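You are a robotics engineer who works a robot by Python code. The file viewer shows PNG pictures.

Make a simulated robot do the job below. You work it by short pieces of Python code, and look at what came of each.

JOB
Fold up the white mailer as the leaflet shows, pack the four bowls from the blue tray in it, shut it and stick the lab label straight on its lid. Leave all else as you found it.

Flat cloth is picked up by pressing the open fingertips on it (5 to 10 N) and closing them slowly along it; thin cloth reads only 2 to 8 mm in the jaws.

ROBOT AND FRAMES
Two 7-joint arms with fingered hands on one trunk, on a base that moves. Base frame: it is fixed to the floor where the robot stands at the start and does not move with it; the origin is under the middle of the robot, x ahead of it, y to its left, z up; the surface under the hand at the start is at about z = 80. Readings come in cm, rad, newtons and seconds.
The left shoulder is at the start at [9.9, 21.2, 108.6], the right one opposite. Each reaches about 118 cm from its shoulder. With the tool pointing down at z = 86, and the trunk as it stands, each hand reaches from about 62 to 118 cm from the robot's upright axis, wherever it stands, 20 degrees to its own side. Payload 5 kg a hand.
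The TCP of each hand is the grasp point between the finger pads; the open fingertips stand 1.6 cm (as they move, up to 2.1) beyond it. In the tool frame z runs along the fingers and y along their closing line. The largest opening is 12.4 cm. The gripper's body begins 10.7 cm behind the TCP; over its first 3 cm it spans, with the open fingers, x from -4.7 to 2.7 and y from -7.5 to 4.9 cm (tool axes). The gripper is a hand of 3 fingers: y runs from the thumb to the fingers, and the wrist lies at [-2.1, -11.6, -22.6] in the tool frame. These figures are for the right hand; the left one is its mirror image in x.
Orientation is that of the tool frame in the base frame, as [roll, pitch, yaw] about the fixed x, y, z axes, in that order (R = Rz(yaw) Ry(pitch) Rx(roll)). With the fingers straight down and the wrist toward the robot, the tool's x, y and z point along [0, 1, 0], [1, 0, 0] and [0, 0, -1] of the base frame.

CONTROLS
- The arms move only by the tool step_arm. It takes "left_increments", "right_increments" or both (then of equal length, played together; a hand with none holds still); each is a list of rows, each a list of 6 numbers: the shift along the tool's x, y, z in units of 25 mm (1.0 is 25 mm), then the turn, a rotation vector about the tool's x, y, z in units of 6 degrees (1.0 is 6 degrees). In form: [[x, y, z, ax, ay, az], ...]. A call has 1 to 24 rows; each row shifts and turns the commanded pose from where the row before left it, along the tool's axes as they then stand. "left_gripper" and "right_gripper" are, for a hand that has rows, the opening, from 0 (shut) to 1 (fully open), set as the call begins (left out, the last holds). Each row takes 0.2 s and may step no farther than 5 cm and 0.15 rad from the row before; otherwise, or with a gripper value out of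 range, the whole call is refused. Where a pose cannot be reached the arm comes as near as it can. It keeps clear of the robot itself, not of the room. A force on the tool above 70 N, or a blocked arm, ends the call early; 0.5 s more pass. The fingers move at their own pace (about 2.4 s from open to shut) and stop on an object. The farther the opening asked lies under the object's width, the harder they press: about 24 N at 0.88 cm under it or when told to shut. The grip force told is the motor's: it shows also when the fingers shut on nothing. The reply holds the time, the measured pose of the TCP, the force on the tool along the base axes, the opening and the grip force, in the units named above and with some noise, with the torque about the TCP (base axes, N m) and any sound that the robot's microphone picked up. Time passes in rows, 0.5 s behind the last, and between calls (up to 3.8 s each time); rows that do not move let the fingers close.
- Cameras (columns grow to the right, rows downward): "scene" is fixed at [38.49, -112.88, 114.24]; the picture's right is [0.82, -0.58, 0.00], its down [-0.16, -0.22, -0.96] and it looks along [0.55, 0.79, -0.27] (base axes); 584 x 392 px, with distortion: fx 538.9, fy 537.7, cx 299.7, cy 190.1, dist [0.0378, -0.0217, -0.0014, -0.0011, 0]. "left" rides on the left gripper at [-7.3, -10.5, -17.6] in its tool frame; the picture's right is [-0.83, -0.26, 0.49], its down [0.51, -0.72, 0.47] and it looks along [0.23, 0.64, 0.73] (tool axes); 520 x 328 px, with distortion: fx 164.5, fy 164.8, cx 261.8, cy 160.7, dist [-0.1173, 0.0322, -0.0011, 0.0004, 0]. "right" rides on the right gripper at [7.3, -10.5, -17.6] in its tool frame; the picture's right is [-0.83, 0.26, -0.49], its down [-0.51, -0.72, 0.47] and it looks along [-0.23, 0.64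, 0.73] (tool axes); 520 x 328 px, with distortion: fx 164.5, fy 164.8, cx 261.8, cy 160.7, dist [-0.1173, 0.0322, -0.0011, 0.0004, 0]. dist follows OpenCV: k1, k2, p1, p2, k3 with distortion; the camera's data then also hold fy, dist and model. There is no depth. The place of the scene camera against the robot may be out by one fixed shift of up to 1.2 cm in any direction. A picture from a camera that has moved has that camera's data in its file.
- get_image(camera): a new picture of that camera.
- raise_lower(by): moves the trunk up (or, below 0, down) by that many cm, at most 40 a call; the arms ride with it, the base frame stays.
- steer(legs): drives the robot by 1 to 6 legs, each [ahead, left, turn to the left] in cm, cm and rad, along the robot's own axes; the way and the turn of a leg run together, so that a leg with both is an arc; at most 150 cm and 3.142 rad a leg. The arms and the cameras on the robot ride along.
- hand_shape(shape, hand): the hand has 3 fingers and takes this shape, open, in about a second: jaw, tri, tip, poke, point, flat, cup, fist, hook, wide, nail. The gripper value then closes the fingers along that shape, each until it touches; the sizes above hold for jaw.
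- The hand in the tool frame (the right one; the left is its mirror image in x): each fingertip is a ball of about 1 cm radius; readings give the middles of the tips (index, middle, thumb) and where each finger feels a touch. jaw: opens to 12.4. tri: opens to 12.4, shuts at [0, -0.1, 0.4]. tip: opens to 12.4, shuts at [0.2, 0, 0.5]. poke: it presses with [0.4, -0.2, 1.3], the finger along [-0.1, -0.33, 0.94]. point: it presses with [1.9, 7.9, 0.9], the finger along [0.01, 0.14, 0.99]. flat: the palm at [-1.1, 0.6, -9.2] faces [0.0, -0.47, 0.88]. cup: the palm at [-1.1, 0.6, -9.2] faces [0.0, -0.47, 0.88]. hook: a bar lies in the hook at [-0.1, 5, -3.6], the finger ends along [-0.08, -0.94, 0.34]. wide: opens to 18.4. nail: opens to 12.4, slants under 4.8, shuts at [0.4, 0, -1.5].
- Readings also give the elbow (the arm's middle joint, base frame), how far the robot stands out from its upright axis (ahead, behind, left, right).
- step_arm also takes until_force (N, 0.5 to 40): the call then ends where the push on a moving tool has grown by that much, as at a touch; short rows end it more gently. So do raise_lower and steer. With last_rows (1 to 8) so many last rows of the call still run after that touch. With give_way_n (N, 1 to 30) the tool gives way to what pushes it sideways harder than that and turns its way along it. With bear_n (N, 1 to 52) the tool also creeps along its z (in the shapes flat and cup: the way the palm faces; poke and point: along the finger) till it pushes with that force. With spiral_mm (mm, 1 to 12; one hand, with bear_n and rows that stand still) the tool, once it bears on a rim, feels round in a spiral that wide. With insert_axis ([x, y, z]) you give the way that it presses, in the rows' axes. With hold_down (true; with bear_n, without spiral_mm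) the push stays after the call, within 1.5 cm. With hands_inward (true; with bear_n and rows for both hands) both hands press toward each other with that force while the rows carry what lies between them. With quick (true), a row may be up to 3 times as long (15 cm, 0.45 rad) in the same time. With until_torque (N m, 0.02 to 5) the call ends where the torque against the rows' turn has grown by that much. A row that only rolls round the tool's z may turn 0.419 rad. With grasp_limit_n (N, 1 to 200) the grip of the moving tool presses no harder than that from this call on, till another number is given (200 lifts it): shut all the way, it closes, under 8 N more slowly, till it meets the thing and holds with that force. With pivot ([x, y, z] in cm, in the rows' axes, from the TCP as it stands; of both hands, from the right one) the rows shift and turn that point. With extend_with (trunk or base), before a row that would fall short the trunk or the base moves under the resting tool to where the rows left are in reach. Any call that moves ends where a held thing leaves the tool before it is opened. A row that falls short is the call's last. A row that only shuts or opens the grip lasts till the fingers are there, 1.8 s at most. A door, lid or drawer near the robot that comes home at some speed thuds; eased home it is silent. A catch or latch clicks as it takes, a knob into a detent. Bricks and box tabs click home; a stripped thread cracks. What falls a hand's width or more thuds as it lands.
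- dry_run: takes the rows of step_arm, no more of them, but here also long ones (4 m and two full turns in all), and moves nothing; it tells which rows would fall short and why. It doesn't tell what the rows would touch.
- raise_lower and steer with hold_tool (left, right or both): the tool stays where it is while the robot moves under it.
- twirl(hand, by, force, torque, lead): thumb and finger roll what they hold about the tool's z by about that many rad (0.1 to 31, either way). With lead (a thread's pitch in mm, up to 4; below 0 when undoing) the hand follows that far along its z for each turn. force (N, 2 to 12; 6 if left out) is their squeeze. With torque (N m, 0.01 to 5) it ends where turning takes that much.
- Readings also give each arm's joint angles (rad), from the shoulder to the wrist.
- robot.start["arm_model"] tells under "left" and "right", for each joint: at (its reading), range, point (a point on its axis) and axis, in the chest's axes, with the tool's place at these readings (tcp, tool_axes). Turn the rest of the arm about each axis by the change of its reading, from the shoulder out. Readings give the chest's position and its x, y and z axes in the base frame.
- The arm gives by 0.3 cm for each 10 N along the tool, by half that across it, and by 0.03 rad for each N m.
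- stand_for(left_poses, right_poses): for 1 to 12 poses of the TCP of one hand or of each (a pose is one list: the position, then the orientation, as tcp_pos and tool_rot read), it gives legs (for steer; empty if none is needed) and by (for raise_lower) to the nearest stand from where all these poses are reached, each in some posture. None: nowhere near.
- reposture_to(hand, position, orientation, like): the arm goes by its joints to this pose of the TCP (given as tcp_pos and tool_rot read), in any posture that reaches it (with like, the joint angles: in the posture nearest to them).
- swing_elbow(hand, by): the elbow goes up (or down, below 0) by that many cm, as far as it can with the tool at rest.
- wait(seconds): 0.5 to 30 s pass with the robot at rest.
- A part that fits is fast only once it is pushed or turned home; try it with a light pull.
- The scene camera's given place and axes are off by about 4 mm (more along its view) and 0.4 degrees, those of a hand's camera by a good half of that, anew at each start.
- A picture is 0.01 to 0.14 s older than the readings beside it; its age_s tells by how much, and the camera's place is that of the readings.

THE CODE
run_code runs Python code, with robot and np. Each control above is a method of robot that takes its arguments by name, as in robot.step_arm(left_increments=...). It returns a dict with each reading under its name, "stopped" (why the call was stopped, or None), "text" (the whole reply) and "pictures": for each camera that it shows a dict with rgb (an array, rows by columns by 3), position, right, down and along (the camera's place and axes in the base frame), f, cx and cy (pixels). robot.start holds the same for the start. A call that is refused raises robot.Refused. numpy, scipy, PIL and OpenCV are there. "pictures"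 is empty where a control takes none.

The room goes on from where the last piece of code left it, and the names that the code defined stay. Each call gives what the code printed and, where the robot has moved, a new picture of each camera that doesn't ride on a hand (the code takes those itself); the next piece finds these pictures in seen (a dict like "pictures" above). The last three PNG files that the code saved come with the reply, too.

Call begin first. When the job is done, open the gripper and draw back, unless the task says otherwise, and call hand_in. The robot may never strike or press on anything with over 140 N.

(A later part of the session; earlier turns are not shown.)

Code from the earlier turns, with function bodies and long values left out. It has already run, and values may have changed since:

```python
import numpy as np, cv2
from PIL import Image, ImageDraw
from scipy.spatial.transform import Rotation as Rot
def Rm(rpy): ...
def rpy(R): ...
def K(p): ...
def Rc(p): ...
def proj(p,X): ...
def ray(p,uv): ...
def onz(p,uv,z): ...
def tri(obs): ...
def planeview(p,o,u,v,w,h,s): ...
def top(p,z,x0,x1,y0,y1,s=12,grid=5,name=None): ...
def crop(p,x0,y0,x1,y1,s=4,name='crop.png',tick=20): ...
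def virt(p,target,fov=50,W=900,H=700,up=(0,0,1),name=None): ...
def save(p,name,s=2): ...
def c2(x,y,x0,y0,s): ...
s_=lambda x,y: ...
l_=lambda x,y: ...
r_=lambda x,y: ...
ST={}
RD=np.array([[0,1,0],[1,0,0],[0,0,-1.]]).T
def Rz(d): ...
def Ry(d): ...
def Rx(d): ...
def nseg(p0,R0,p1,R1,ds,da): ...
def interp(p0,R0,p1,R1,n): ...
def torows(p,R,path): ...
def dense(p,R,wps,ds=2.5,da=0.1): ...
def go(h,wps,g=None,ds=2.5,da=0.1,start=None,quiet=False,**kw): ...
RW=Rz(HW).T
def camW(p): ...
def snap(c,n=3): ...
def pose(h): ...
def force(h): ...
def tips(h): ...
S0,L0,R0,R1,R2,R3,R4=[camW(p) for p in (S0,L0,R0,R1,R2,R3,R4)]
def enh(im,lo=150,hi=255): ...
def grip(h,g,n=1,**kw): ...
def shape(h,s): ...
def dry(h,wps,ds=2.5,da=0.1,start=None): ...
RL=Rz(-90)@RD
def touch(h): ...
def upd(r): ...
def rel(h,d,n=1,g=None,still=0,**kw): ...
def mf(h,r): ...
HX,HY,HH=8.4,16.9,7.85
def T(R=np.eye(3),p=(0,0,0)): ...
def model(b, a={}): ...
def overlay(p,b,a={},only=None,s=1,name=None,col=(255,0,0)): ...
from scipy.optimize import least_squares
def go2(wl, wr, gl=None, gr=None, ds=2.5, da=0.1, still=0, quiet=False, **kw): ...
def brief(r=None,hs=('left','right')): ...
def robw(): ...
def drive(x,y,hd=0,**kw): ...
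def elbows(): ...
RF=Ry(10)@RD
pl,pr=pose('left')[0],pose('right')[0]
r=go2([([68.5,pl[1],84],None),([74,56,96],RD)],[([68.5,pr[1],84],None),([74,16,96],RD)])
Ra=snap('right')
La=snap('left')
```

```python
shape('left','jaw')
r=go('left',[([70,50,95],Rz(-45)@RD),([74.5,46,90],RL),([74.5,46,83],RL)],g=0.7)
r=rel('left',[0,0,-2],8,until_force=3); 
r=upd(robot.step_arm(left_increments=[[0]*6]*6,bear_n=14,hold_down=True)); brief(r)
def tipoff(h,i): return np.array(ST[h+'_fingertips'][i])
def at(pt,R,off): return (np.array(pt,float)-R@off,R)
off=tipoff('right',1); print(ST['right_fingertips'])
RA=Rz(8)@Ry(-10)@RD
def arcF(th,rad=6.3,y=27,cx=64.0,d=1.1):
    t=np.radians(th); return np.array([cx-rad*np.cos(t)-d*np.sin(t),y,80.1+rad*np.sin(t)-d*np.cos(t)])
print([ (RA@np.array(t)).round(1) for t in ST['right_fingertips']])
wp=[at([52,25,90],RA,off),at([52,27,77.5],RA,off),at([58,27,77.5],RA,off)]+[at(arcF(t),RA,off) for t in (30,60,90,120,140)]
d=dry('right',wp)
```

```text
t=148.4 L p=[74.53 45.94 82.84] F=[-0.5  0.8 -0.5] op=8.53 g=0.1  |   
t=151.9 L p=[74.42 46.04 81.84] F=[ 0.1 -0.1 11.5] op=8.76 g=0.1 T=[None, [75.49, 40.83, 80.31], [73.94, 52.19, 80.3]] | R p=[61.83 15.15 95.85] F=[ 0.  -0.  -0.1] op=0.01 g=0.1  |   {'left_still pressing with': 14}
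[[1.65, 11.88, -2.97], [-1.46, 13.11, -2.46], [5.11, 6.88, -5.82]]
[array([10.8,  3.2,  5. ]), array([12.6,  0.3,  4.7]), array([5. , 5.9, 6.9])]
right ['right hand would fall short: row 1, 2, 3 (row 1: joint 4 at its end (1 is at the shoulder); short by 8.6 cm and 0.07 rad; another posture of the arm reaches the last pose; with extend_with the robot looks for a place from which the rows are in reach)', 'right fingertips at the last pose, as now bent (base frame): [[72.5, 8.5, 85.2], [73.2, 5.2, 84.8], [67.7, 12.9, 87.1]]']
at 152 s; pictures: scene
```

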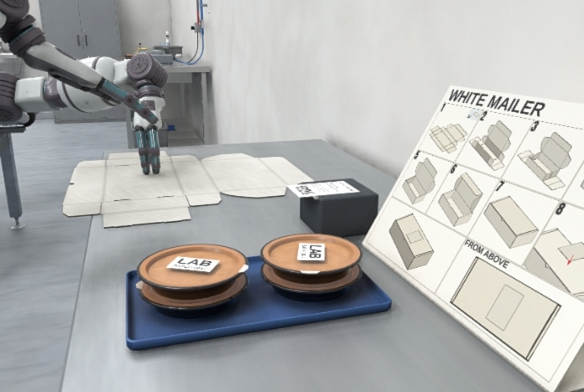

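```python
drive(-22,36,hold_tool='left'); elbows()
wp=[at([53.5,22,92],RA,off),at([53.5,27,77.5],RA,off),at([58,27,77.5],RA,off)]+[at(arcF(t),RA,off) for t in (30,60,90,120,140)]
d=dry('right',wp)
```

```text
robot [-21.92  36.1    0.21]
t=155.3 L p=[74.6  45.86 81.74] F=[-0.7  1.8 13.1] op=8.43 g=1.0 T=[[73.18, 40.29, 80.15], [75.69, 40.76, 80.15], [74.13, 51.95, 80.22]] | R p=[50.23 15.46 95.8 ] F=[-0.4  0.5 -0.3] op=0.01 g=0.0  |   {'left_still pressing with': 14}
elbows [ 33.08  63.16 105.01] [ 15.88 -21.58 103.39] J [1.861, 0.176, -0.869, 0.48, 1.515, -1.485, -1.403] [1.663, 0.918, -0.932, 2.093, -2.246, 1.58, -2.176]
right ['right hand would fall short: row 2 (row 2: joint 5 at its end (1 is at the shoulder); short by 1.0 cm and 0.0 rad; another posture of the arm reaches the last pose; with extend_with the robot looks for a place from which the rows are in reach)', 'right fingertips at the last pose, as now bent (base frame): [[72.5, 8.6, 85.2], [73.2, 5.3, 84.9], [67.7, 12.9, 87.1]]']
at 155 s; pictures: scene
```

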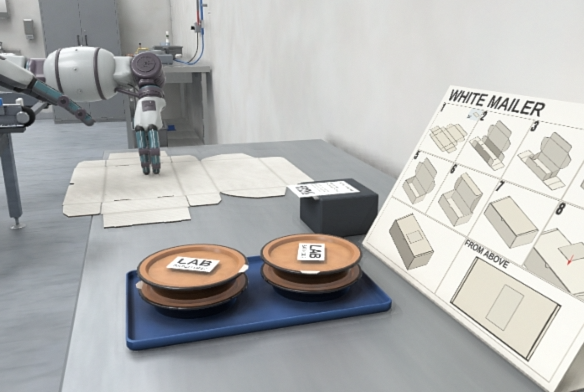

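```python
def repost(h,p,R,like=None):
    a=dict(hand=h,position=[float(x) for x in RW.T@np.array(p,float)],orientation=[float(x) for x in rpy(RW.T@R)])
    if like is not None: a['like']=[float(x) for x in like]
    r=upd(robot.reposture_to(**a)); brief(r); elbows(); return r
r=go('right',[([48,5,103],RD)])
j=np.array(ST['right_joint angles']); j2=j.copy(); j2[4]+=np.pi; j2[5]*=-1; j2[6]+=np.pi
repost('right',[48,5,103],RD,j2)
d=dry('right',wp)
```

```text
t=157.7 R p=[ 48.19   5.09 102.92] F=[ 0.6  0.5 -0.3] op=0.01 g=0.0  |   {'left_still pressing with': 14}
t=164.6 L p=[74.6  45.86 81.74] F=[-1.2  1.8 15.2] op=8.45 g=0.7 T=[[73.18, 40.39, 80.19], [75.64, 40.65, 80.19], [74.09, 51.94, 80.19]] | R p=[ 47.95   5.12 102.95] F=[-1.  -1.4 -0.1] op=0.01 g=0.1  |   {'left_still pressing with': 14}
elbows [ 33.09  62.88 104.81] [  8.93 -26.53 107.48] J [1.861, 0.178, -0.869, 0.482, 1.513, -1.485, -1.4] [1.667, 1.11, -0.771, 2.096, 1.084, -1.559, 0.801]
right ['every row is in reach', 'right fingertips at the last pose, as now bent (base frame): [[72.4, 8.3, 85.3], [73.1, 5.1, 84.9], [67.6, 12.7, 87.2]]']
at 165 s; pictures: scene
```

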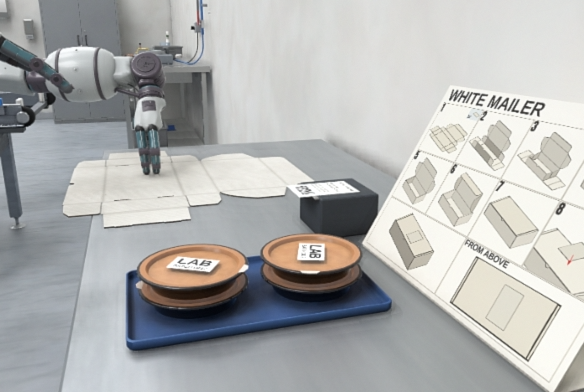

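```python
off=tipoff('right',1)
r=go('right',wp[:3]); print(tips('right'))
for th in (0,8,16,30,45):
    r=go('right',[at(arcF(th),RA,off)]*3,ds=1)
    print(th,tips('right')[1],mf('right',r),ST['right_wrist_torque'],mf('left',r))
La=snap('left'); save(La,'a.png')
Sa=snap('scene'); virt(Sa,[70,30,84],fov=22,name='c.png');
```

```text
t=169.6 R p=[45.55 26.5  72.82] F=[-0.4 -0.5 -1.4] op=0.01 g=0.1 T=[None, [56.11, 26.33, 80.16], None] |   {'left_still pressing with': 14}
[[56.39 29.66 77.83]
 [58.1  26.76 77.55]
 [50.55 32.36 79.75]]
t=170.7 R p=[45.27 26.69 74.28] F=[-1.2 -0.4 -2.4] op=0.01 g=0.0 T=[None, [56.35, 26.63, 81.14], None] |   {'left_still pressing with': 14}
0 [57.73 26.86 78.63] [-1.2 -0.4 -2.4] [0.13, 0.14, -0.15] [-0.6  0.9 14.1]
t=171.5 R p=[44.78 26.69 75.05] F=[-2.  -0.6 -3.7] op=0.01 g=0.0 T=[None, [56.44, 26.59, 81.6], None] |   {'left_still pressing with': 14}
8 [57.32 26.88 79.57] [-2.  -0.6 -3.7] [0.21, 0.27, -0.15] [ 0.2  0.3 13.8]
t=172.6 R p=[45.22 26.76 75.94] F=[-3.1 -1.6 -4.4] op=0.01 g=0.1 T=[None, [57.19, 26.84, 82.3], None] |   {'left_still pressing with': 14}
16 [57.78 27.09 80.58] [-3.1 -1.6 -4.4] [0.18, 0.27, -0.2] [ 1.7 -0.2 14.2]
t=173.5 R p=[45.44 26.67 77.72] F=[-1.8 -1.  -5.2] op=0.01 g=0.1 T=[None, [57.51, 26.92, 83.77], None] |   {'left_still pressing with': 14}
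30 [57.95 27.06 82.15] [-1.8 -1.  -5.2] [0.14, 0.36, -0.13] [ 1.7  0.3 16.2]
t=174.4 R p=[46.14 26.78 79.02] F=[-3.2 -0.7 -5. ] op=0.01 g=0.1 T=[None, [58.27, 26.92, 85.12], None] |   {'left_still pressing with': 14}
45 [58.72 27.03 83.59] [-3.2 -0.7 -5. ] [0.16, 0.42, -0.12] [ 2.7  0.2 16. ]
at 174 s; pictures: scene, a.png, c.png
```

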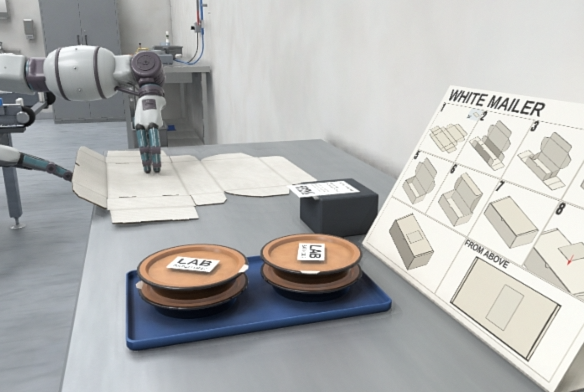

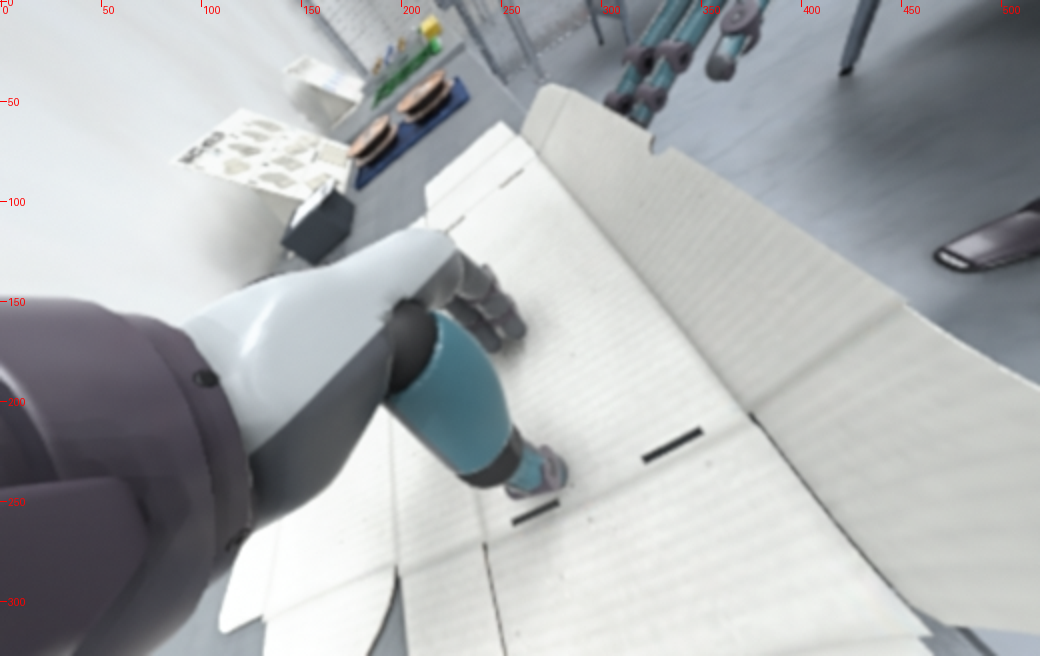

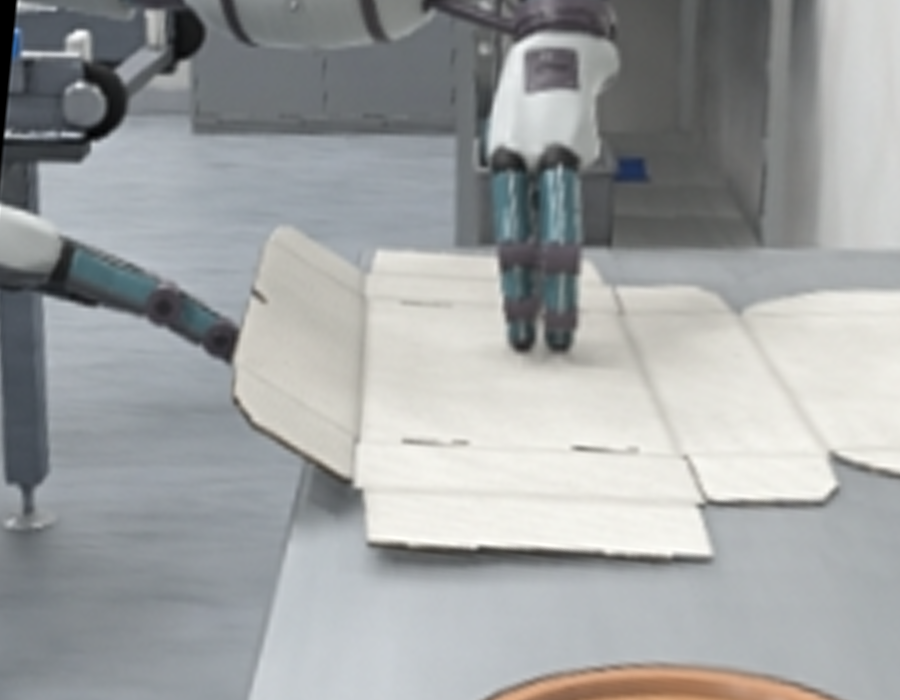

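```python
r=upd(robot.step_arm(left_increments=[[0]*6]*8,bear_n=24,hold_down=True)); brief(r)
for th in (55,65,78,90):
    r=go('right',[at(arcF(th),RA,off)]*3,ds=1,quiet=True)
    print(th,tips('right')[1],mf('right',r),touch('right'),mf('left',r))
La=snap('left'); Sa=snap('scene'); v1=virt(Sa,[70,30,84],fov=22,W=700,H=500)
for th in (84,78,72,66,60,52,45):
    r=go('right',[at(arcF(th,d=1.5),RA,off)]*3,ds=1,quiet=True)
    print(th,tips('right')[1],mf('right',r),touch('right'),mf('left',r))
    if not touch('right'): break
Lb=snap('left'); Sb=snap('scene'); v2=virt(Sb,[70,30,84],fov=22,W=700,H=500)
Image.fromarray(np.hstack([overlay(v1,(72.4,36.4,0),{'F':90}),overlay(v2,(72.4,36.4,0),{'F':60})])).save('a.png')
overlay(La,(72.4,36.4,0),{'F':90},s=2,name='b.png');overlay(Lb,(72.4,36.4,0),{'F':60},s=2,name='c.png');
```

```text
t=176.5 L p=[74.8  45.62 81.91] F=[ 1.6  0.3 21. ] op=8.46 g=0.7 T=[[73.56, 39.99, 80.39], [75.85, 40.32, 80.53], [74.29, 51.72, 80.33]] | R p=[46.08 26.81 78.99] F=[-1.4 -0.3 -6.6] op=0.01 g=0.1 T=[None, [59.23, 26.53, 84.29], None] |   {'left_still pressing with': 24}
55 [59.36 26.99 84.52] [-1.7 -0.2 -6.8] [None, [60.09, 26.63, 85.36], None] [ 2.2 -1.2 23.2]
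65 [60.13 26.95 85.05] [-3.6 -0.4 -4.8] [None, [61.37, 26.4, 85.13], None] [ 3.3 -1.1 23.7]
78 [61.6  26.77 86.45] [-3.7 -0.9 -5.4] [None, [62.71, 26.28, 86.23], None] [ 4.  -2.1 23.5]
90 [63.17 26.62 86.48] [-4.1 -1.9 -4.3] [None, [64.25, 26.31, 86.63], None] [ 3.4 -2.1 23.2]
84 [61.99 27.17 86.87] [-2.5 -1.3 -1.5] [None, [63.18, 26.72, 87.08], None] [ 3.5 -1.9 22.8]
78 [61.07 27.14 86.03] [-2.5 -0.2  0.3] [None, [62.24, 26.81, 86.12], None] [ 3.3 -2.5 22.6]
72 [60.57 26.94 85.12] [-1.  -0.  -0.4] [None, [61.44, 26.7, 85.51], None] [ 2.6 -2.2 22.9]
66 [60.25 26.9  84.99] [-0.9 -0.1 -0.5] [None, [61.13, 26.85, 85.46], None] [ 3.2 -2.1 22.9]
60 [59.66 27.08 84.86] [0.2 0.1 0.3] None [ 3.1 -2.  22.4]
at 188 s; pictures: scene, a.png, b.png, c.png
```

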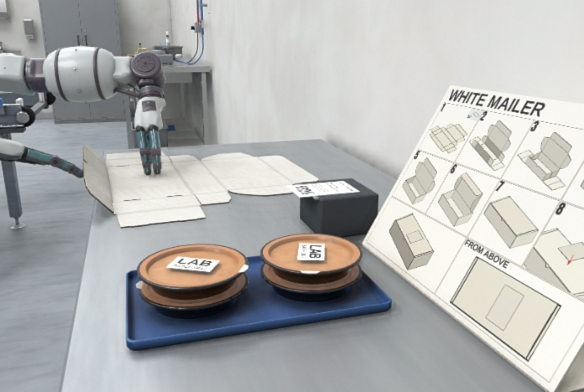

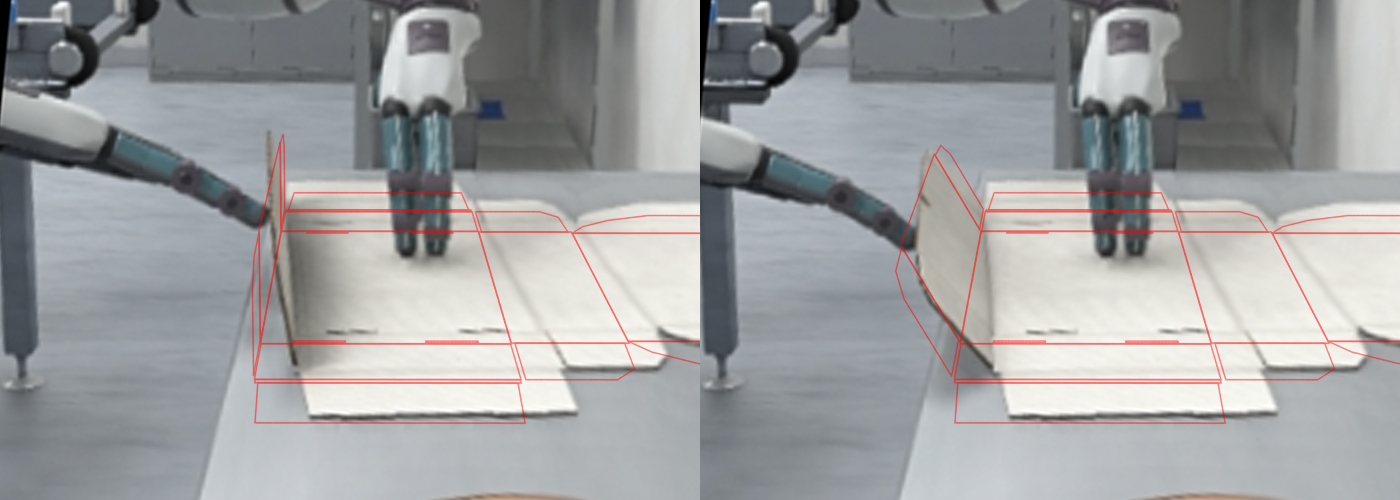

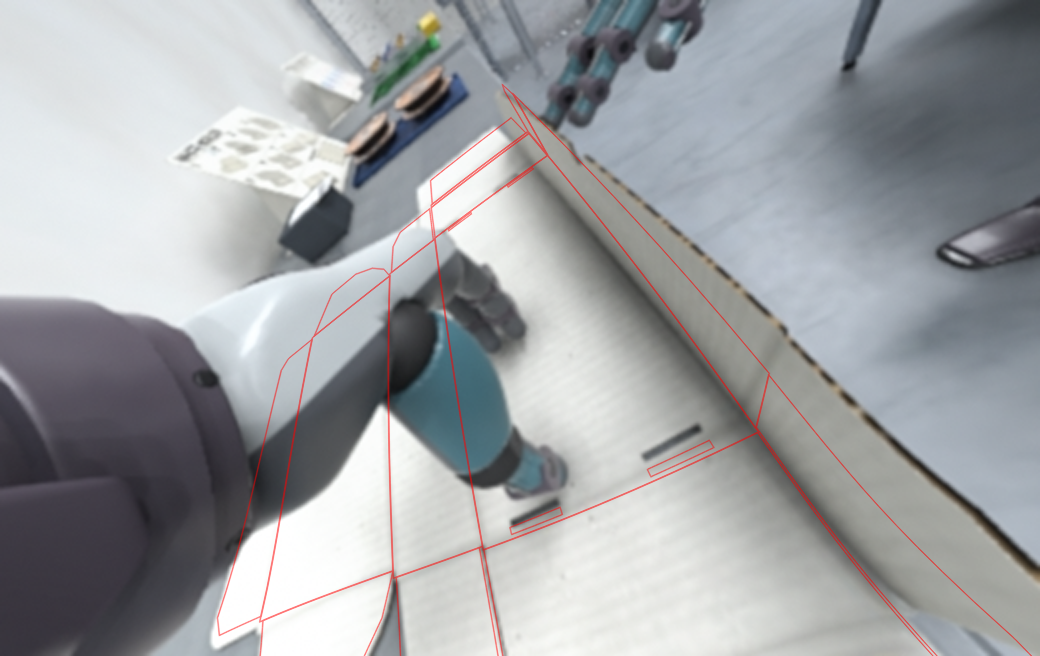

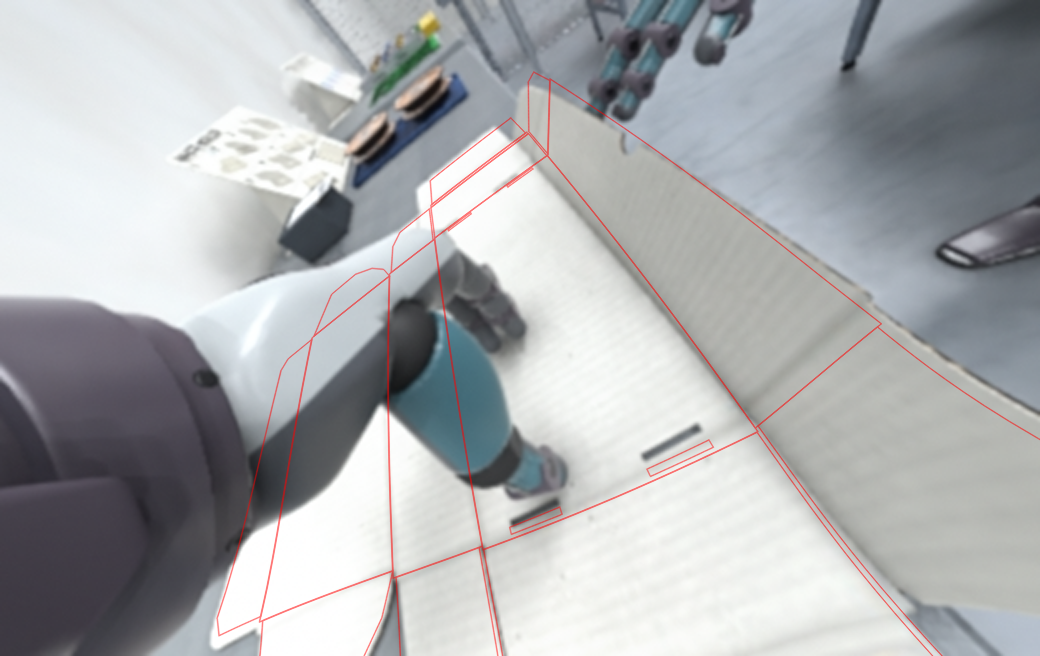

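```python
P0,_=model((91.3,36.15,0.2))
obs=[((376,442),P0['iR'][1]),((766,404),P0['iR'][2]),((228,101),P0['iL'][2]),((488,88),P0['iL'][1]),
     ((400,317),P0['slotR0'].mean(0)),((597,300),P0['slotR1'].mean(0)),((316,157),P0['slotL0'].mean(0)),((475,147),P0['slotL1'].mean(0)),((952,119),P0['lid'][2])]
print([o[1].round(1) for o in obs])
uv=[c2(*o[0],130,130,5) for o in obs]; X=[o[1] for o in obs]
# label corners from hand cameras
lab={'FL':[(L0,c2(675,104,220,0,4)),(R3,(392/2-.5,322/2-.5)),(R2,(290/2-.5,171/2-.5))],
     'NL':[(L0,c2(763,173,220,0,4)),(R3,(327/2-.5,418/2-.5)),(R2,(210/2-.5,220/2-.5))],
     'NR':[(L0,c2(940,82,220,0,4)),(R3,(405/2-.5,457/2-.5)),(R2,(277/2-.5,258/2-.5))],
     'FR':[(L0,c2(819,28,220,0,4)),(R3,(454/2-.5,357/2-.5)),(R2,(342/2-.5,204/2-.5))]}
LAB={}
for k,s in zip(lab,[(1070,255),(783,276),(843,334),(1149,308)]):
    q,e=tri(lab[k]); LAB[k]=q; print(k,q,e); X.append(q); uv.append(c2(*s,130,130,5))
q,e=tri([(R1,(85.5,141)),(R3,(477/2-.5,422/2-.5)),(R2,(372/2-.5,275/2-.5))]); print(q,e); X.append(q); uv.append((362,243.5))
X=np.array(X);uv=np.array(uv)
def adj(p,x):
    q=dict(p); q['position']=p['position']+x[:3]; M=Rot.from_rotvec(np.radians(x[3:6])).as_matrix()
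    for k in('right','down','along'): q[k]=M@p[k]
    return q
f=lambda x:np.r_[(proj(adj(S0,x),X)-uv).ravel()/0.8,x[:3]/0.8,x[3:]/0.4]
SC=least_squares(f,np.zeros(6)).x; print(SC,(proj(adj(S0,SC),X)-uv).round(1).tolist())
_snap=snap
def snap(c,n=3):
    p=_snap(c,n)
    return adj(p,SC) if c=='scene' else p
Sb=snap('scene')
top(Lb,80.2,55,100,10,70,15,5,'a.png'); top(Sb,80.2,55,115,0,75,12,5,'b.png');
```

```text
[array([83.6,  3. , 80.1]), array([99.3,  3. , 80.1]), array([83.3, 69.3, 80.1]), array([99. , 69.3, 80.1]), array([86.9, 19.7, 80.1]), array([95.8, 19.7, 80.1]), array([86.8, 52.6, 80.1]), array([95.7, 52.6, 80.1]), array([123.9,  52.5,  80.1])]
FL [109.25  -4.15  87.14] [0.08, 0.2, 0.16]
NL [97.57 -4.23 86.96] [0.17, 0.06, 0.23]
NR [ 97.63 -11.84  87.1 ] [0.1, 0.16, 0.18]
FR [109.07 -11.84  87.25] [0.07, 0.06, 0.06]
[106.47 -18.9   80.6 ] [0.11, 0.15, 0.2]
[ 1.49  0.35 -0.83 -0.09 -0.1   0.62] [[0.1, -0.8], [1.2, -0.6], [-0.4, 0.2], [-0.9, -0.0], [0.4, -0.4], [0.5, -0.2], [-0.2, 0.0], [0.0, 0.0], [-0.8, -0.2], [1.1, 0.4], [-0.8, 2.0], [-0.3, 1.0], [0.6, 0.0], [-0.9, -1.5]]
at 188 s; pictures: a.png, b.png
```

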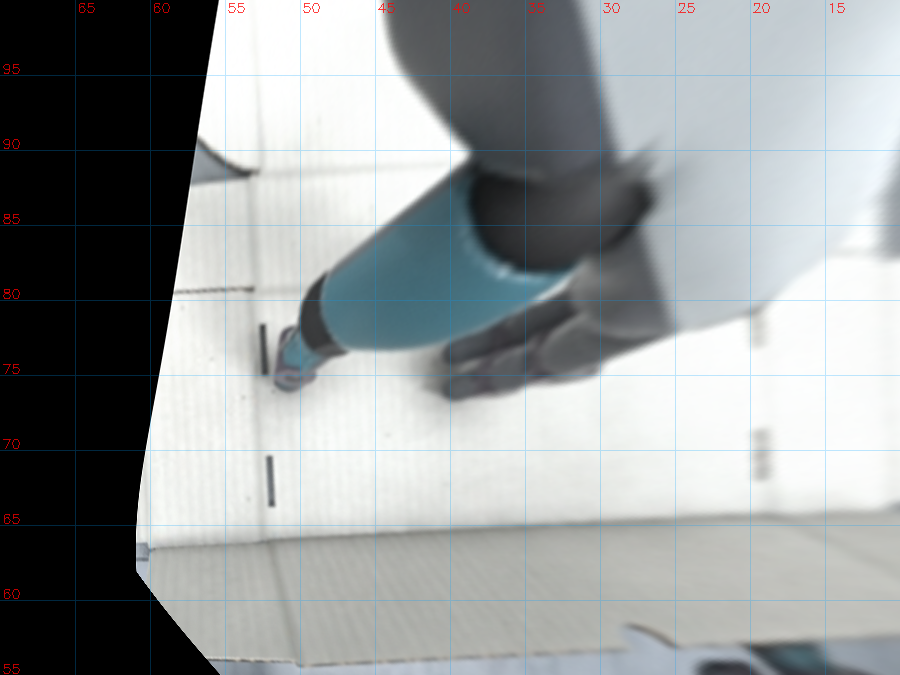

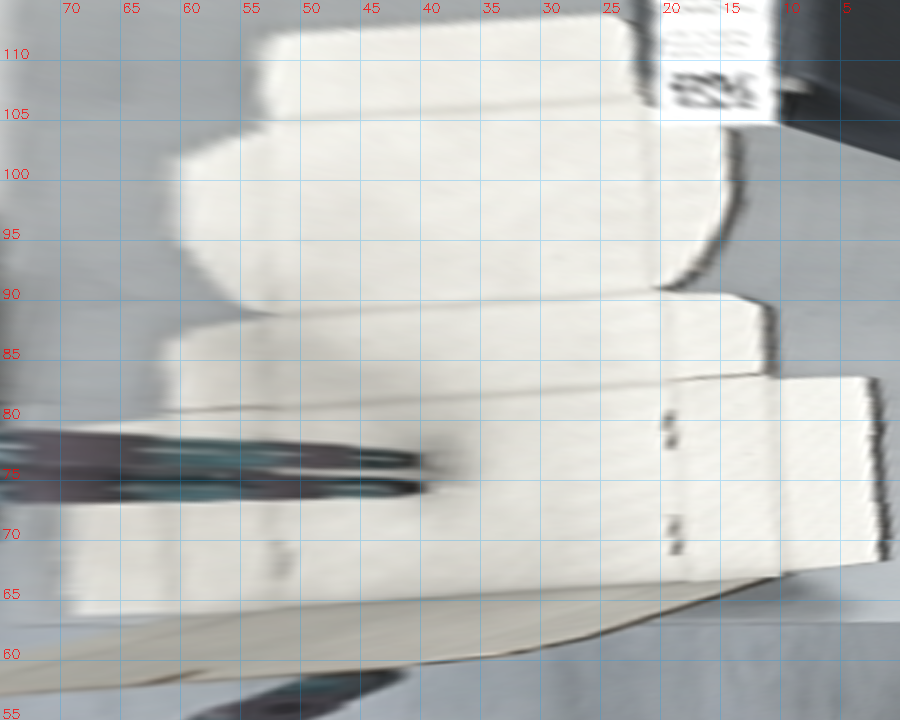

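```python
BX=np.array([73.6,35.8,3.3])
def B2W(q,b=None):
    b=BX if b is None else b
    return Rz(b[2])@np.array(q,float)+[b[0],b[1],80.1]
def W2B(q,b=None):
    b=BX if b is None else b
    return Rz(-b[2])@(np.array(q,float)-[b[0],b[1],80.1])
def arcF(th,Y,rad=6.2,d=1.2):
    t=np.radians(th); return B2W([-HX-rad*np.cos(t)-d*np.sin(t),Y,rad*np.sin(t)-d*np.cos(t)])
def angF(q): q=W2B(q); return round(np.degrees(np.arctan2(q[2],-(q[0]+HX))),1)
off=np.array([-1.46,13.11,-2.46]); RA=Rz(8)@Ry(-3)@RD
r=go('right',[at(arcF(55,-8,d=3),RA,off),at(arcF(55,7,d=3),RA,off)])
for th in (60,75,90,100,110):
    r=go('right',[at(arcF(th,7),RA,off)]*3,ds=1,quiet=True)
    t=touch('right'); print(th,tips('right')[1],mf('right',r),t,[angF(q) for q in t if q] if t else '',mf('left',r))
La=snap('left'); Sa=snap('scene')
for th in (100,92,86,80,74):
    r=go('right',[at(arcF(th,7),RA,off)]*3,ds=1,quiet=True)
    t=touch('right'); print(th,tips('right')[1],mf('right',r),t,[angF(q) for q in t if q] if t else '',mf('left',r))
    if not t: break
Lb=snap('left'); Sb=snap('scene')
overlay(La,BX,{'F':105},s=2,name='b.png');overlay(Lb,BX,{'F':82},s=2,name='c.png');
```

```text
t=189.9 R p=[45.81 41.58 80.34] F=[ 0.2 -0.4  0. ] op=0.01 g=0.1  |   {'left_still pressing with': 24}
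60 [60.48 41.91 84.49] [-1.5  0.3 -0.8] [None, [61.21, 41.65, 85.12], None] [np.float64(54.1)] [ 2.9 -1.8 22.6]
75 [61.76 42.   85.14] [-4.2 -0.2 -2.5] [None, [62.94, 41.54, 85.06], None] [np.float64(68.9)] [ 3.  -2.  22.6]
90 [63.48 42.57 86.53] [-4.1 -0.8 -0.6] [None, [64.57, 42.1, 86.72], None] [np.float64(87.8)] [ 3.4 -1.8 22.4]
100 [64.8  42.36 86.82] [-4.4  1.8 -0. ] [None, [66.07, 42.05, 86.82], None] [np.float64(100.5)] [ 3.  -1.8 22.8]
110 [65.89 42.44 86.37] [-3.4  2.4  2.5] [None, [67.07, 41.92, 86.38], None] [np.float64(109.6)] [ 2.9 -1.6 23.8]
100 [64.81 41.66 86.08] [-2.5  0.5  1.6] [None, [65.92, 41.31, 85.92], None] [np.float64(100.2)] [ 2.6 -0.9 24.2]
92 [63.6  42.19 85.94] [-2.1 -1.1 -0.2] [None, [64.81, 41.78, 85.98], None] [np.float64(89.7)] [ 2.3 -1.5 24.4]
86 [63.29 42.21 86.29] [-2.  -0.5 -0.3] [None, [64.45, 41.87, 86.08], None] [np.float64(86.3)] [ 2.1 -1.4 24.6]
80 [62.66 42.29 85.94] [-1.1 -0.1  0.2] [None, [63.9, 41.82, 85.85], None] [np.float64(80.7)] [ 2.4 -1.1 24.7]
74 [61.8  42.05 85.6 ] [-0.2 -0.1  0.3] [None, [63.12, 41.64, 85.52], None] [np.float64(72.3)] [ 1.8 -0.8 24.4]
at 202 s; pictures: scene, b.png, c.png
```

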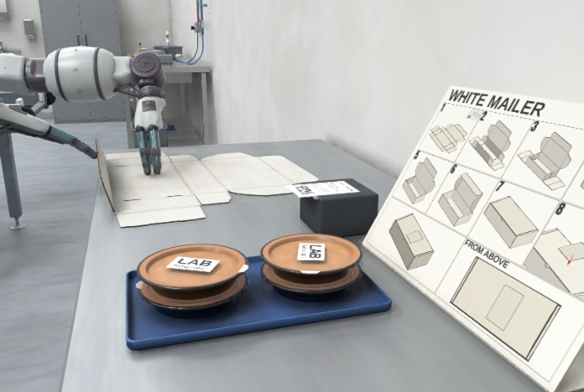

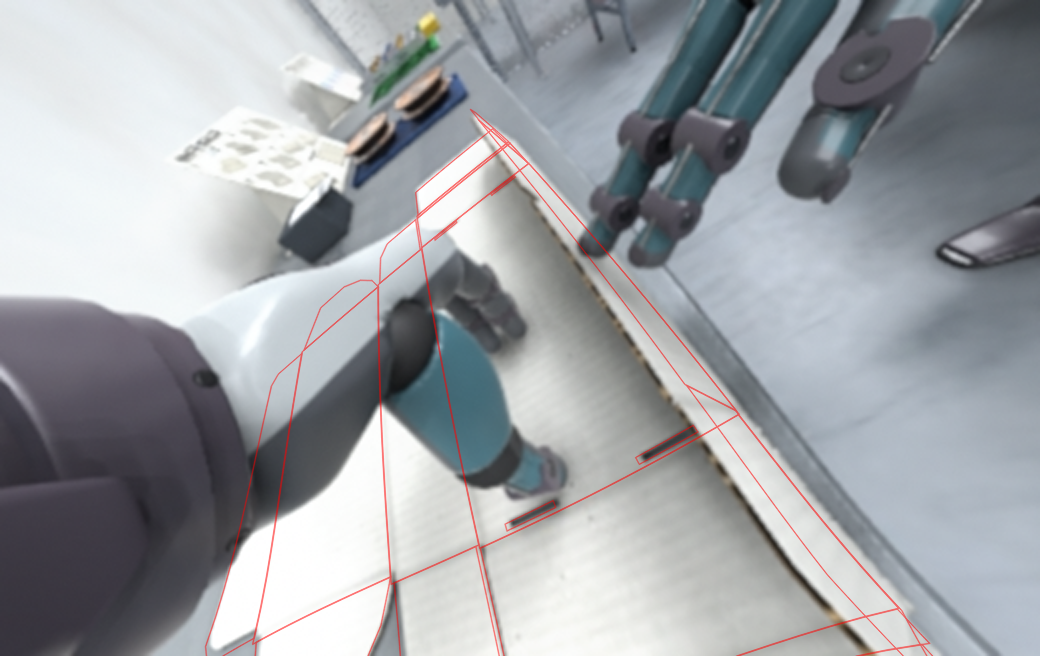

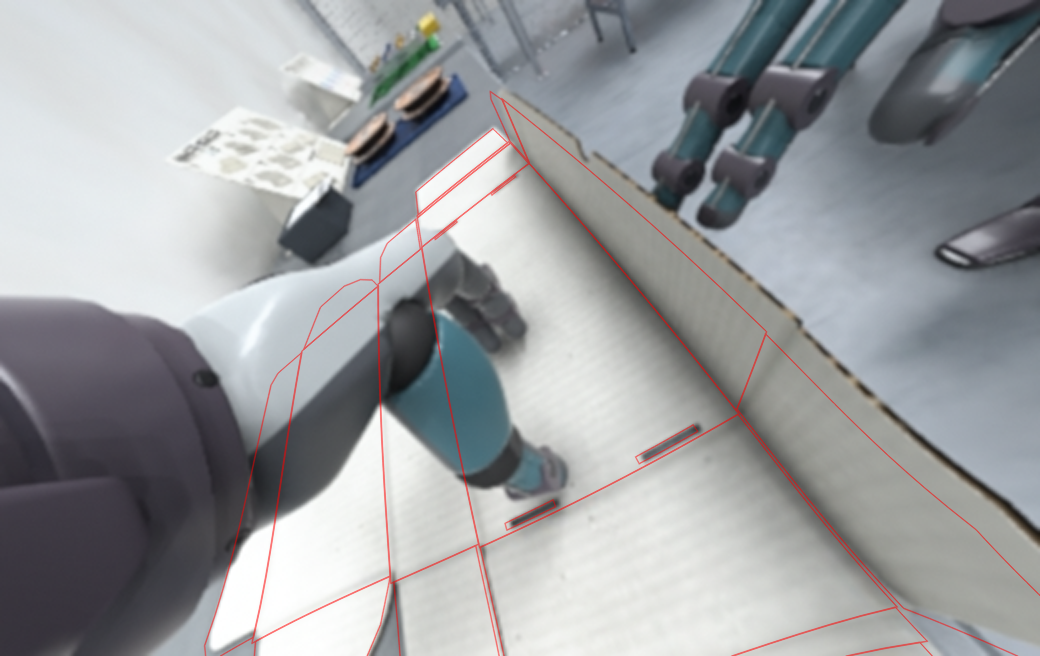

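```python
def cylview(p,b,a,panel,rad,t0=40,t1=150,w=(-18,18),s=5,sw=12):
    a=dict(a); a[panel]=0; M=model(b,a)[1][panel]
    Th,Y=np.meshgrid(np.radians(np.arange(t0*s,t1*s)/s),np.arange(w[0]*sw,w[1]*sw)/sw)
    X=np.stack([rad*np.cos(Th),Y,rad*np.sin(Th)],-1)@M[:3,:3].T+M[:3,3]
    uv=proj(p,X).astype(np.float32); im=cv2.remap(p['rgb'],uv[...,0],uv[...,1],cv2.INTER_CUBIC); ov=im.copy()
    for t in range(-(-t0//10)*10,t1,10):
        c=(t-t0)*s; cv2.line(ov,(c,0),(c,im.shape[0]),(255,0,0),1); cv2.putText(im,str(t),(c+1,12),0,0.4,(255,0,0),1);cv2.putText(ov,str(t),(c+1,12),0,0.4,(255,0,0),1)
    return cv2.addWeighted(im,.7,ov,.3,0)
def hs(ims,name):
    H=max(i.shape[0] for i in ims); Image.fromarray(np.hstack([np.pad(i,((0,H-i.shape[0]),(0,4),(0,0))) for i in ims])).save(name)
RA=Rz(8)@Ry(5)@RD
for th in (90,110,120,130):
    r=go('right',[at(arcF(th,7),RA,off)]*3,ds=1,quiet=True)
    t=touch('right'); print(th,tips('right')[1],mf('right',r),t,[angF(q) for q in t if q] if t else '',mf('left',r))
Lc=snap('left')
r=go('right',[at(arcF(t,7),RA,off) for t in(110,90,70,60)],ds=1)
Ld=snap('left'); upd(robot.wait(seconds=10)); Le=snap('left')
hs([cylview(q,BX,{},'F',7.75) for q in(La,Lb)],'a.png')
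hs([cylview(q,BX,{},'F',7.75,60,150) for q in(Lc,Ld,Le)],'b.png')
```

```text
90 [63.6  42.02 86.33] [-2.5  0.1 -1. ] [None, [64.71, 41.62, 86.03], None] [np.float64(88.6)] [ 2.2 -1.3 24.6]
110 [65.43 42.23 86.37] [-4.4 -0.4 -0.1] [None, [66.59, 41.8, 86.09], None] [np.float64(106.3)] [ 2.6 -1.2 23.9]
120 [66.8  42.5  85.91] [-5.1 -0.9  0.8] [None, [67.86, 42.0, 85.61], None] [np.float64(118.8)] [ 2.8 -1.2 23.9]
130 [67.92 42.46 85.5 ] [-6.7 -0.2  1. ] [None, [69.01, 42.02, 85.23], None] [np.float64(129.1)] [ 3.7 -1.3 24. ]
t=209.5 R p=[47.48 41.56 83.51] F=[-0.5 -0.5  0. ] op=0.01 g=0.1  |   {'left_still pressing with': 24}
at 220 s; pictures: scene, a.png, b.png
```

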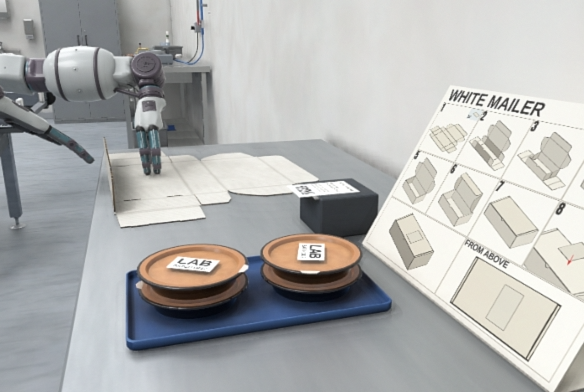

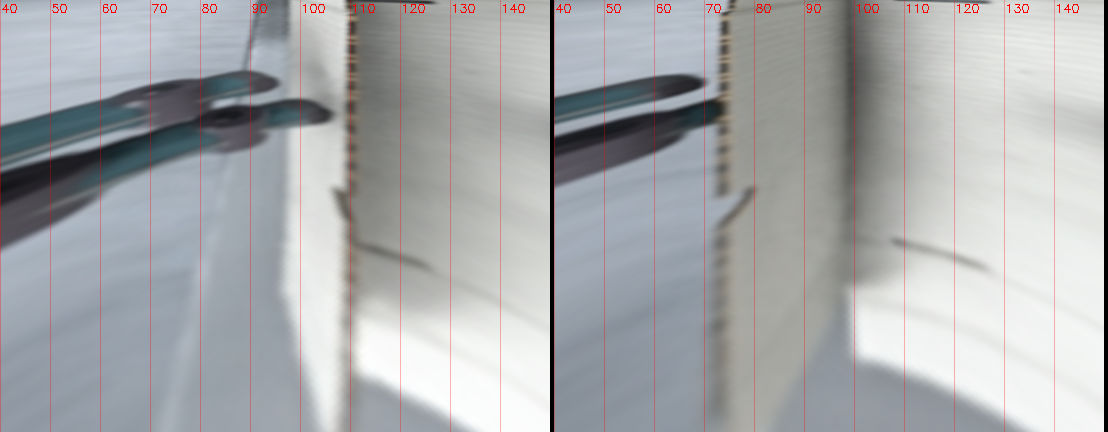

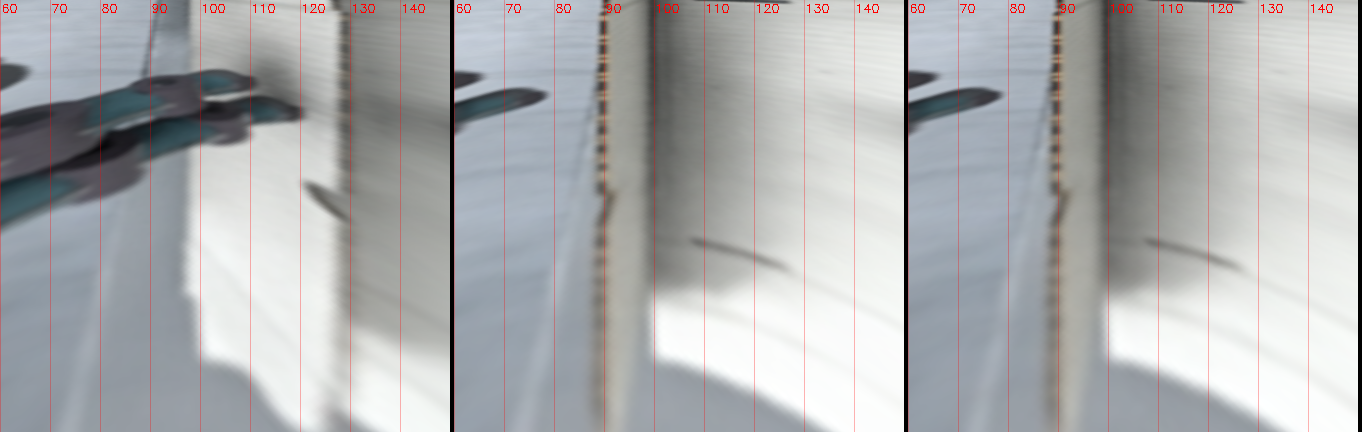

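```python
src7=r'''
AM=robot.start['arm_model']
def _rod(a,t):
    Kx=np.array([[0,-a[2],a[1]],[a[2],0,-a[0]],[-a[1],a[0],0]]); return np.eye(3)+np.sin(t)*Kx+(1-np.cos(t))*Kx@Kx
_AM={h:(np.array(m['at']),np.array(m['point']),np.array([np.array(a)/np.linalg.norm(a) for a in m['axis']]),np.array(m['tcp']),np.array(m['tool_axes']).T,np.array(m['range'])) for h,m in AM.items()}
def chest(stand=None,dz=0):
    c=RW@np.array(ST['chest position']); C=RW@np.array(ST['chest axes']).T
    if stand is not None:
        x,y,hd=robw(); D=Rz(stand[2]-hd); c=D@(c-[x,y,0])+[stand[0],stand[1],0]; C=D@C
    return c+[0,0,dz],C
def fk(h,q,ch):
    at_,P,A,tcp,TA,rg=_AM[h]; t,R=ch[0].copy(),ch[1].copy(); ps=[];ax=[]
    for i in range(7):
        ps.append(R@P[i]+t); ax.append(R@A[i]); Q=_rod(A[i],q[i]-at_[i]); t=t+R@(P[i]-Q@P[i]); R=R@Q
    return R@tcp+t,R@TA,np.array(ps),np.array(ax)
def ik(h,p,R,q0,ch,it=60):
    q=np.array(q0,float); rg=_AM[h][5]; mid=rg.mean(1); hw=(rg[:,1]-rg[:,0])/2
    for k in range(it):
        a,A,ps,ax=fk(h,q,ch); e=np.r_[(p-a)/30,Rot.from_matrix(R@A.T).as_rotvec()]
        J=np.r_[np.cross(ax,a-ps).T/30,ax.T]; Jp=J.T@np.linalg.inv(J@J.T+1e-3*np.eye(6))
        u=(q-mid)/hw; dq=Jp@e+(np.eye(7)-Jp@J)@(-0.3*u**5)*(k<it-10)
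        q=np.clip(q+dq*min(1,0.3/max(1e-9,abs(dq).max())),rg[:,0],rg[:,1])
    a,A,ps,ax=fk(h,q,ch)
    return q,np.linalg.norm(p-a)+30*np.linalg.norm(Rot.from_matrix(R@A.T).as_rotvec()),min((q-rg[:,0]).min(),(rg[:,1]-q).min()),ps
def chain(h,wps,ch=None,q0=None,verb=False,it=30):
    ch=ch or chest(); q=np.array(ST[h+'_joint angles'] if q0 is None else q0); E=0;M=9
    for i,(p,R) in enumerate(wps):
        q,e,m,ps=ik(h,np.array(p,float),R,q,ch,60 if i==0 else it); E=max(E,e); M=min(M,m)
        if verb: print(q,round(e,1),round(m,2),'elb',ps[3].round(0),'wr',ps[5].round(0))
    return round(E,1),round(M,2)
'''
open('lib7.py','w').write(src7); exec(src7)
for h in('left','right'):
    a,A,ps,ax=fk(h,ST[h+'_joint angles'],chest()); print(a,pose(h)[0],np.degrees(Rot.from_matrix(A@pose(h)[1].T).as_rotvec()),ps[3],ps[5])
elbows(); print(chest())
# flat hand: orientation from finger direction f and dorsal direction d
FA=np.radians(29)
def Rflat(f,d):
    f=np.array(f,float); f/=np.linalg.norm(f); d=np.array(d,float); d-=f*(d@f); d/=np.linalg.norm(d)
    y=f*np.cos(FA)+d*np.sin(FA); z=f*np.sin(FA)-d*np.cos(FA); return np.array([np.cross(y,z),y,z]).T
offL=np.array([1.46,13.11,-2.46]); offR=np.array([-1.46,13.11,-2.46])
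def backpath(b,ths,r=11.5,Y=13.5,a=0.0,bn=0.2,roll=0.7):
    W=[]
    for th in ths:
        t=np.radians(th); er=np.array([np.cos(t),0,np.sin(t)]); en=np.array([-np.sin(t),0,np.cos(t)])
        tr=t*roll; dd=np.array([-np.sin(tr),0,np.cos(tr)])
        f=np.array([0,-1.,0])+a*er+bn*en
        W.append(at(B2W(np.array([HX,Y,0])+r*er-1.2*en,b),Rflat(Rz(b[2])@f,Rz(b[2])@dd),offL))
    return W
bt=np.array([74,63.7,0.])
hold=[at(B2W([0.5,5.5,1.1],bt),Ry(17)@RD,offR)]
for st in [(0,64,0),(10,64,0),(10,80,-15),(15,95,-30),(25,110,-45),(10,100,-25)]:
  for dz in(0,-8):
    ch=chest(st,dz)
    print(st,dz,chain('left',backpath(bt,range(-10,135,20)),ch,[1.8,.6,-.8,1.5,1.,-1.5,0.]),chain('right',hold,ch))
```

```text
[74.63 45.46 81.82] [74.78 45.57 81.9 ] [ 0.22 -0.08  0.  ] [ 32.72  62.64 105.4 ] [ 76.67  57.08 104.36]
[47.33 41.43 83.41] [47.49 41.57 83.53] [0.02 0.11 0.11] [24.66 -1.54 92.14] [ 38.3   37.92 106.93]
elbows [ 33.02  62.79 105.34] [24.93 -1.34 92.06] J [1.861, 0.169, -0.867, 0.469, 1.506, -1.477, -1.405] [1.539, 0.417, -1.08, 1.953, 0.611, -1.693, 1.045]
(array([-15.37,  35.98, 117.08]), array([[ 0.85, -0.  ,  0.53],
       [ 0.  ,  1.  ,  0.  ],
       [-0.53,  0.  ,  0.85]]))
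(0, 64, 0) 0 (np.float64(5.4), np.float64(0.0)) (np.float64(0.0), np.float64(0.51))
(0, 64, 0) -8 (np.float64(166.1), np.float64(0.0)) (np.float64(0.0), np.float64(0.49))
(10, 64, 0) 0 (np.float64(0.0), np.float64(0.34)) (np.float64(0.0), np.float64(0.29))
(10, 64, 0) -8 (np.float64(0.0), np.float64(0.41)) (np.float64(0.0), np.float64(0.27))
(10, 80, -15) 0 (np.float64(0.0), np.float64(0.47)) (np.float64(0.0), np.float64(0.27))
(10, 80, -15) -8 (np.float64(0.0), np.float64(0.48)) (np.float64(0.0), np.float64(0.25))
(15, 95, -30) 0 (np.float64(0.0), np.float64(0.3)) (np.float64(0.0), np.float64(0.26))
(15, 95, -30) -8 (np.float64(0.0), np.float64(0.22)) (np.float64(0.0), np.float64(0.24))
(25, 110, -45) 0 (np.float64(0.0), np.float64(0.06)) (np.float64(0.0), np.float64(0.27))
(25, 110, -45) -8 (np.float64(3.2), np.float64(0.0)) (np.float64(0.0), np.float64(0.25))
(10, 100, -25) 0 (np.float64(0.0), np.float64(0.46)) (np.float64(0.0), np.float64(0.35))
(10, 100, -25) -8 (np.float64(0.0), np.float64(0.39)) (np.float64(0.0), np.float64(0.34))
at 220 s; pictures: none, as the robot has not moved
```

```python
r=go('right',[(pose('right')[0]+[-1,-6,8],None)])
r=go('left',[(pose('left')[0]+[0,0,14],None),([62,66,102],RD)])
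shape('right','jaw')
Rg=Rz(BX[2])@RD; g=B2W([-HX,-4,4.8])
r=go('right',[(g+[-3,0,12],Rg),(g+[0,0,8],Rg)],g=0.35)
La=snap('left'); overlay(La,BX,{'F':90},s=2,name='a.png')
r=go('right',[(g,Rg)],ds=1.2)
r=grip('right',0,4,grasp_limit_n=14); brief(r)
Ra=snap('right'); overlay(Ra,BX,{'F':90},s=2,name='b.png');
```

```text
t=221.1 R p=[46.4  35.54 91.53] F=[ 0.8 -0.4 -0.3] op=0.01 g=0.1  |   {'left_still pressing with': 24}
t=225.9 L p=[ 61.85  66.29 100.48] F=[ 0.3 -0.5  0.3] op=8.69 g=0.1  |   
t=230.2 R p=[65.25 31.41 93.19] F=[ 0.1  0.8 -0.4] op=4.37 g=0.1  |   
t=232.0 R p=[65.43 31.29 84.75] F=[-0.2 -0.5  0.1] op=4.37 g=0.1  |   
t=234.4 L p=[ 61.86  66.26 100.48] F=[ 0.  -0.2 -0.1] op=8.69 g=0.1  | R p=[65.4  31.3  84.73] F=[-0.1 -0.2  0.1] op=0.03 g=14.2 T=[[65.32, 32.18, 84.34], [65.54, 29.82, 84.27], [65.09, 31.24, 84.39]] |
at 234 s; pictures: scene, a.png, b.png
```

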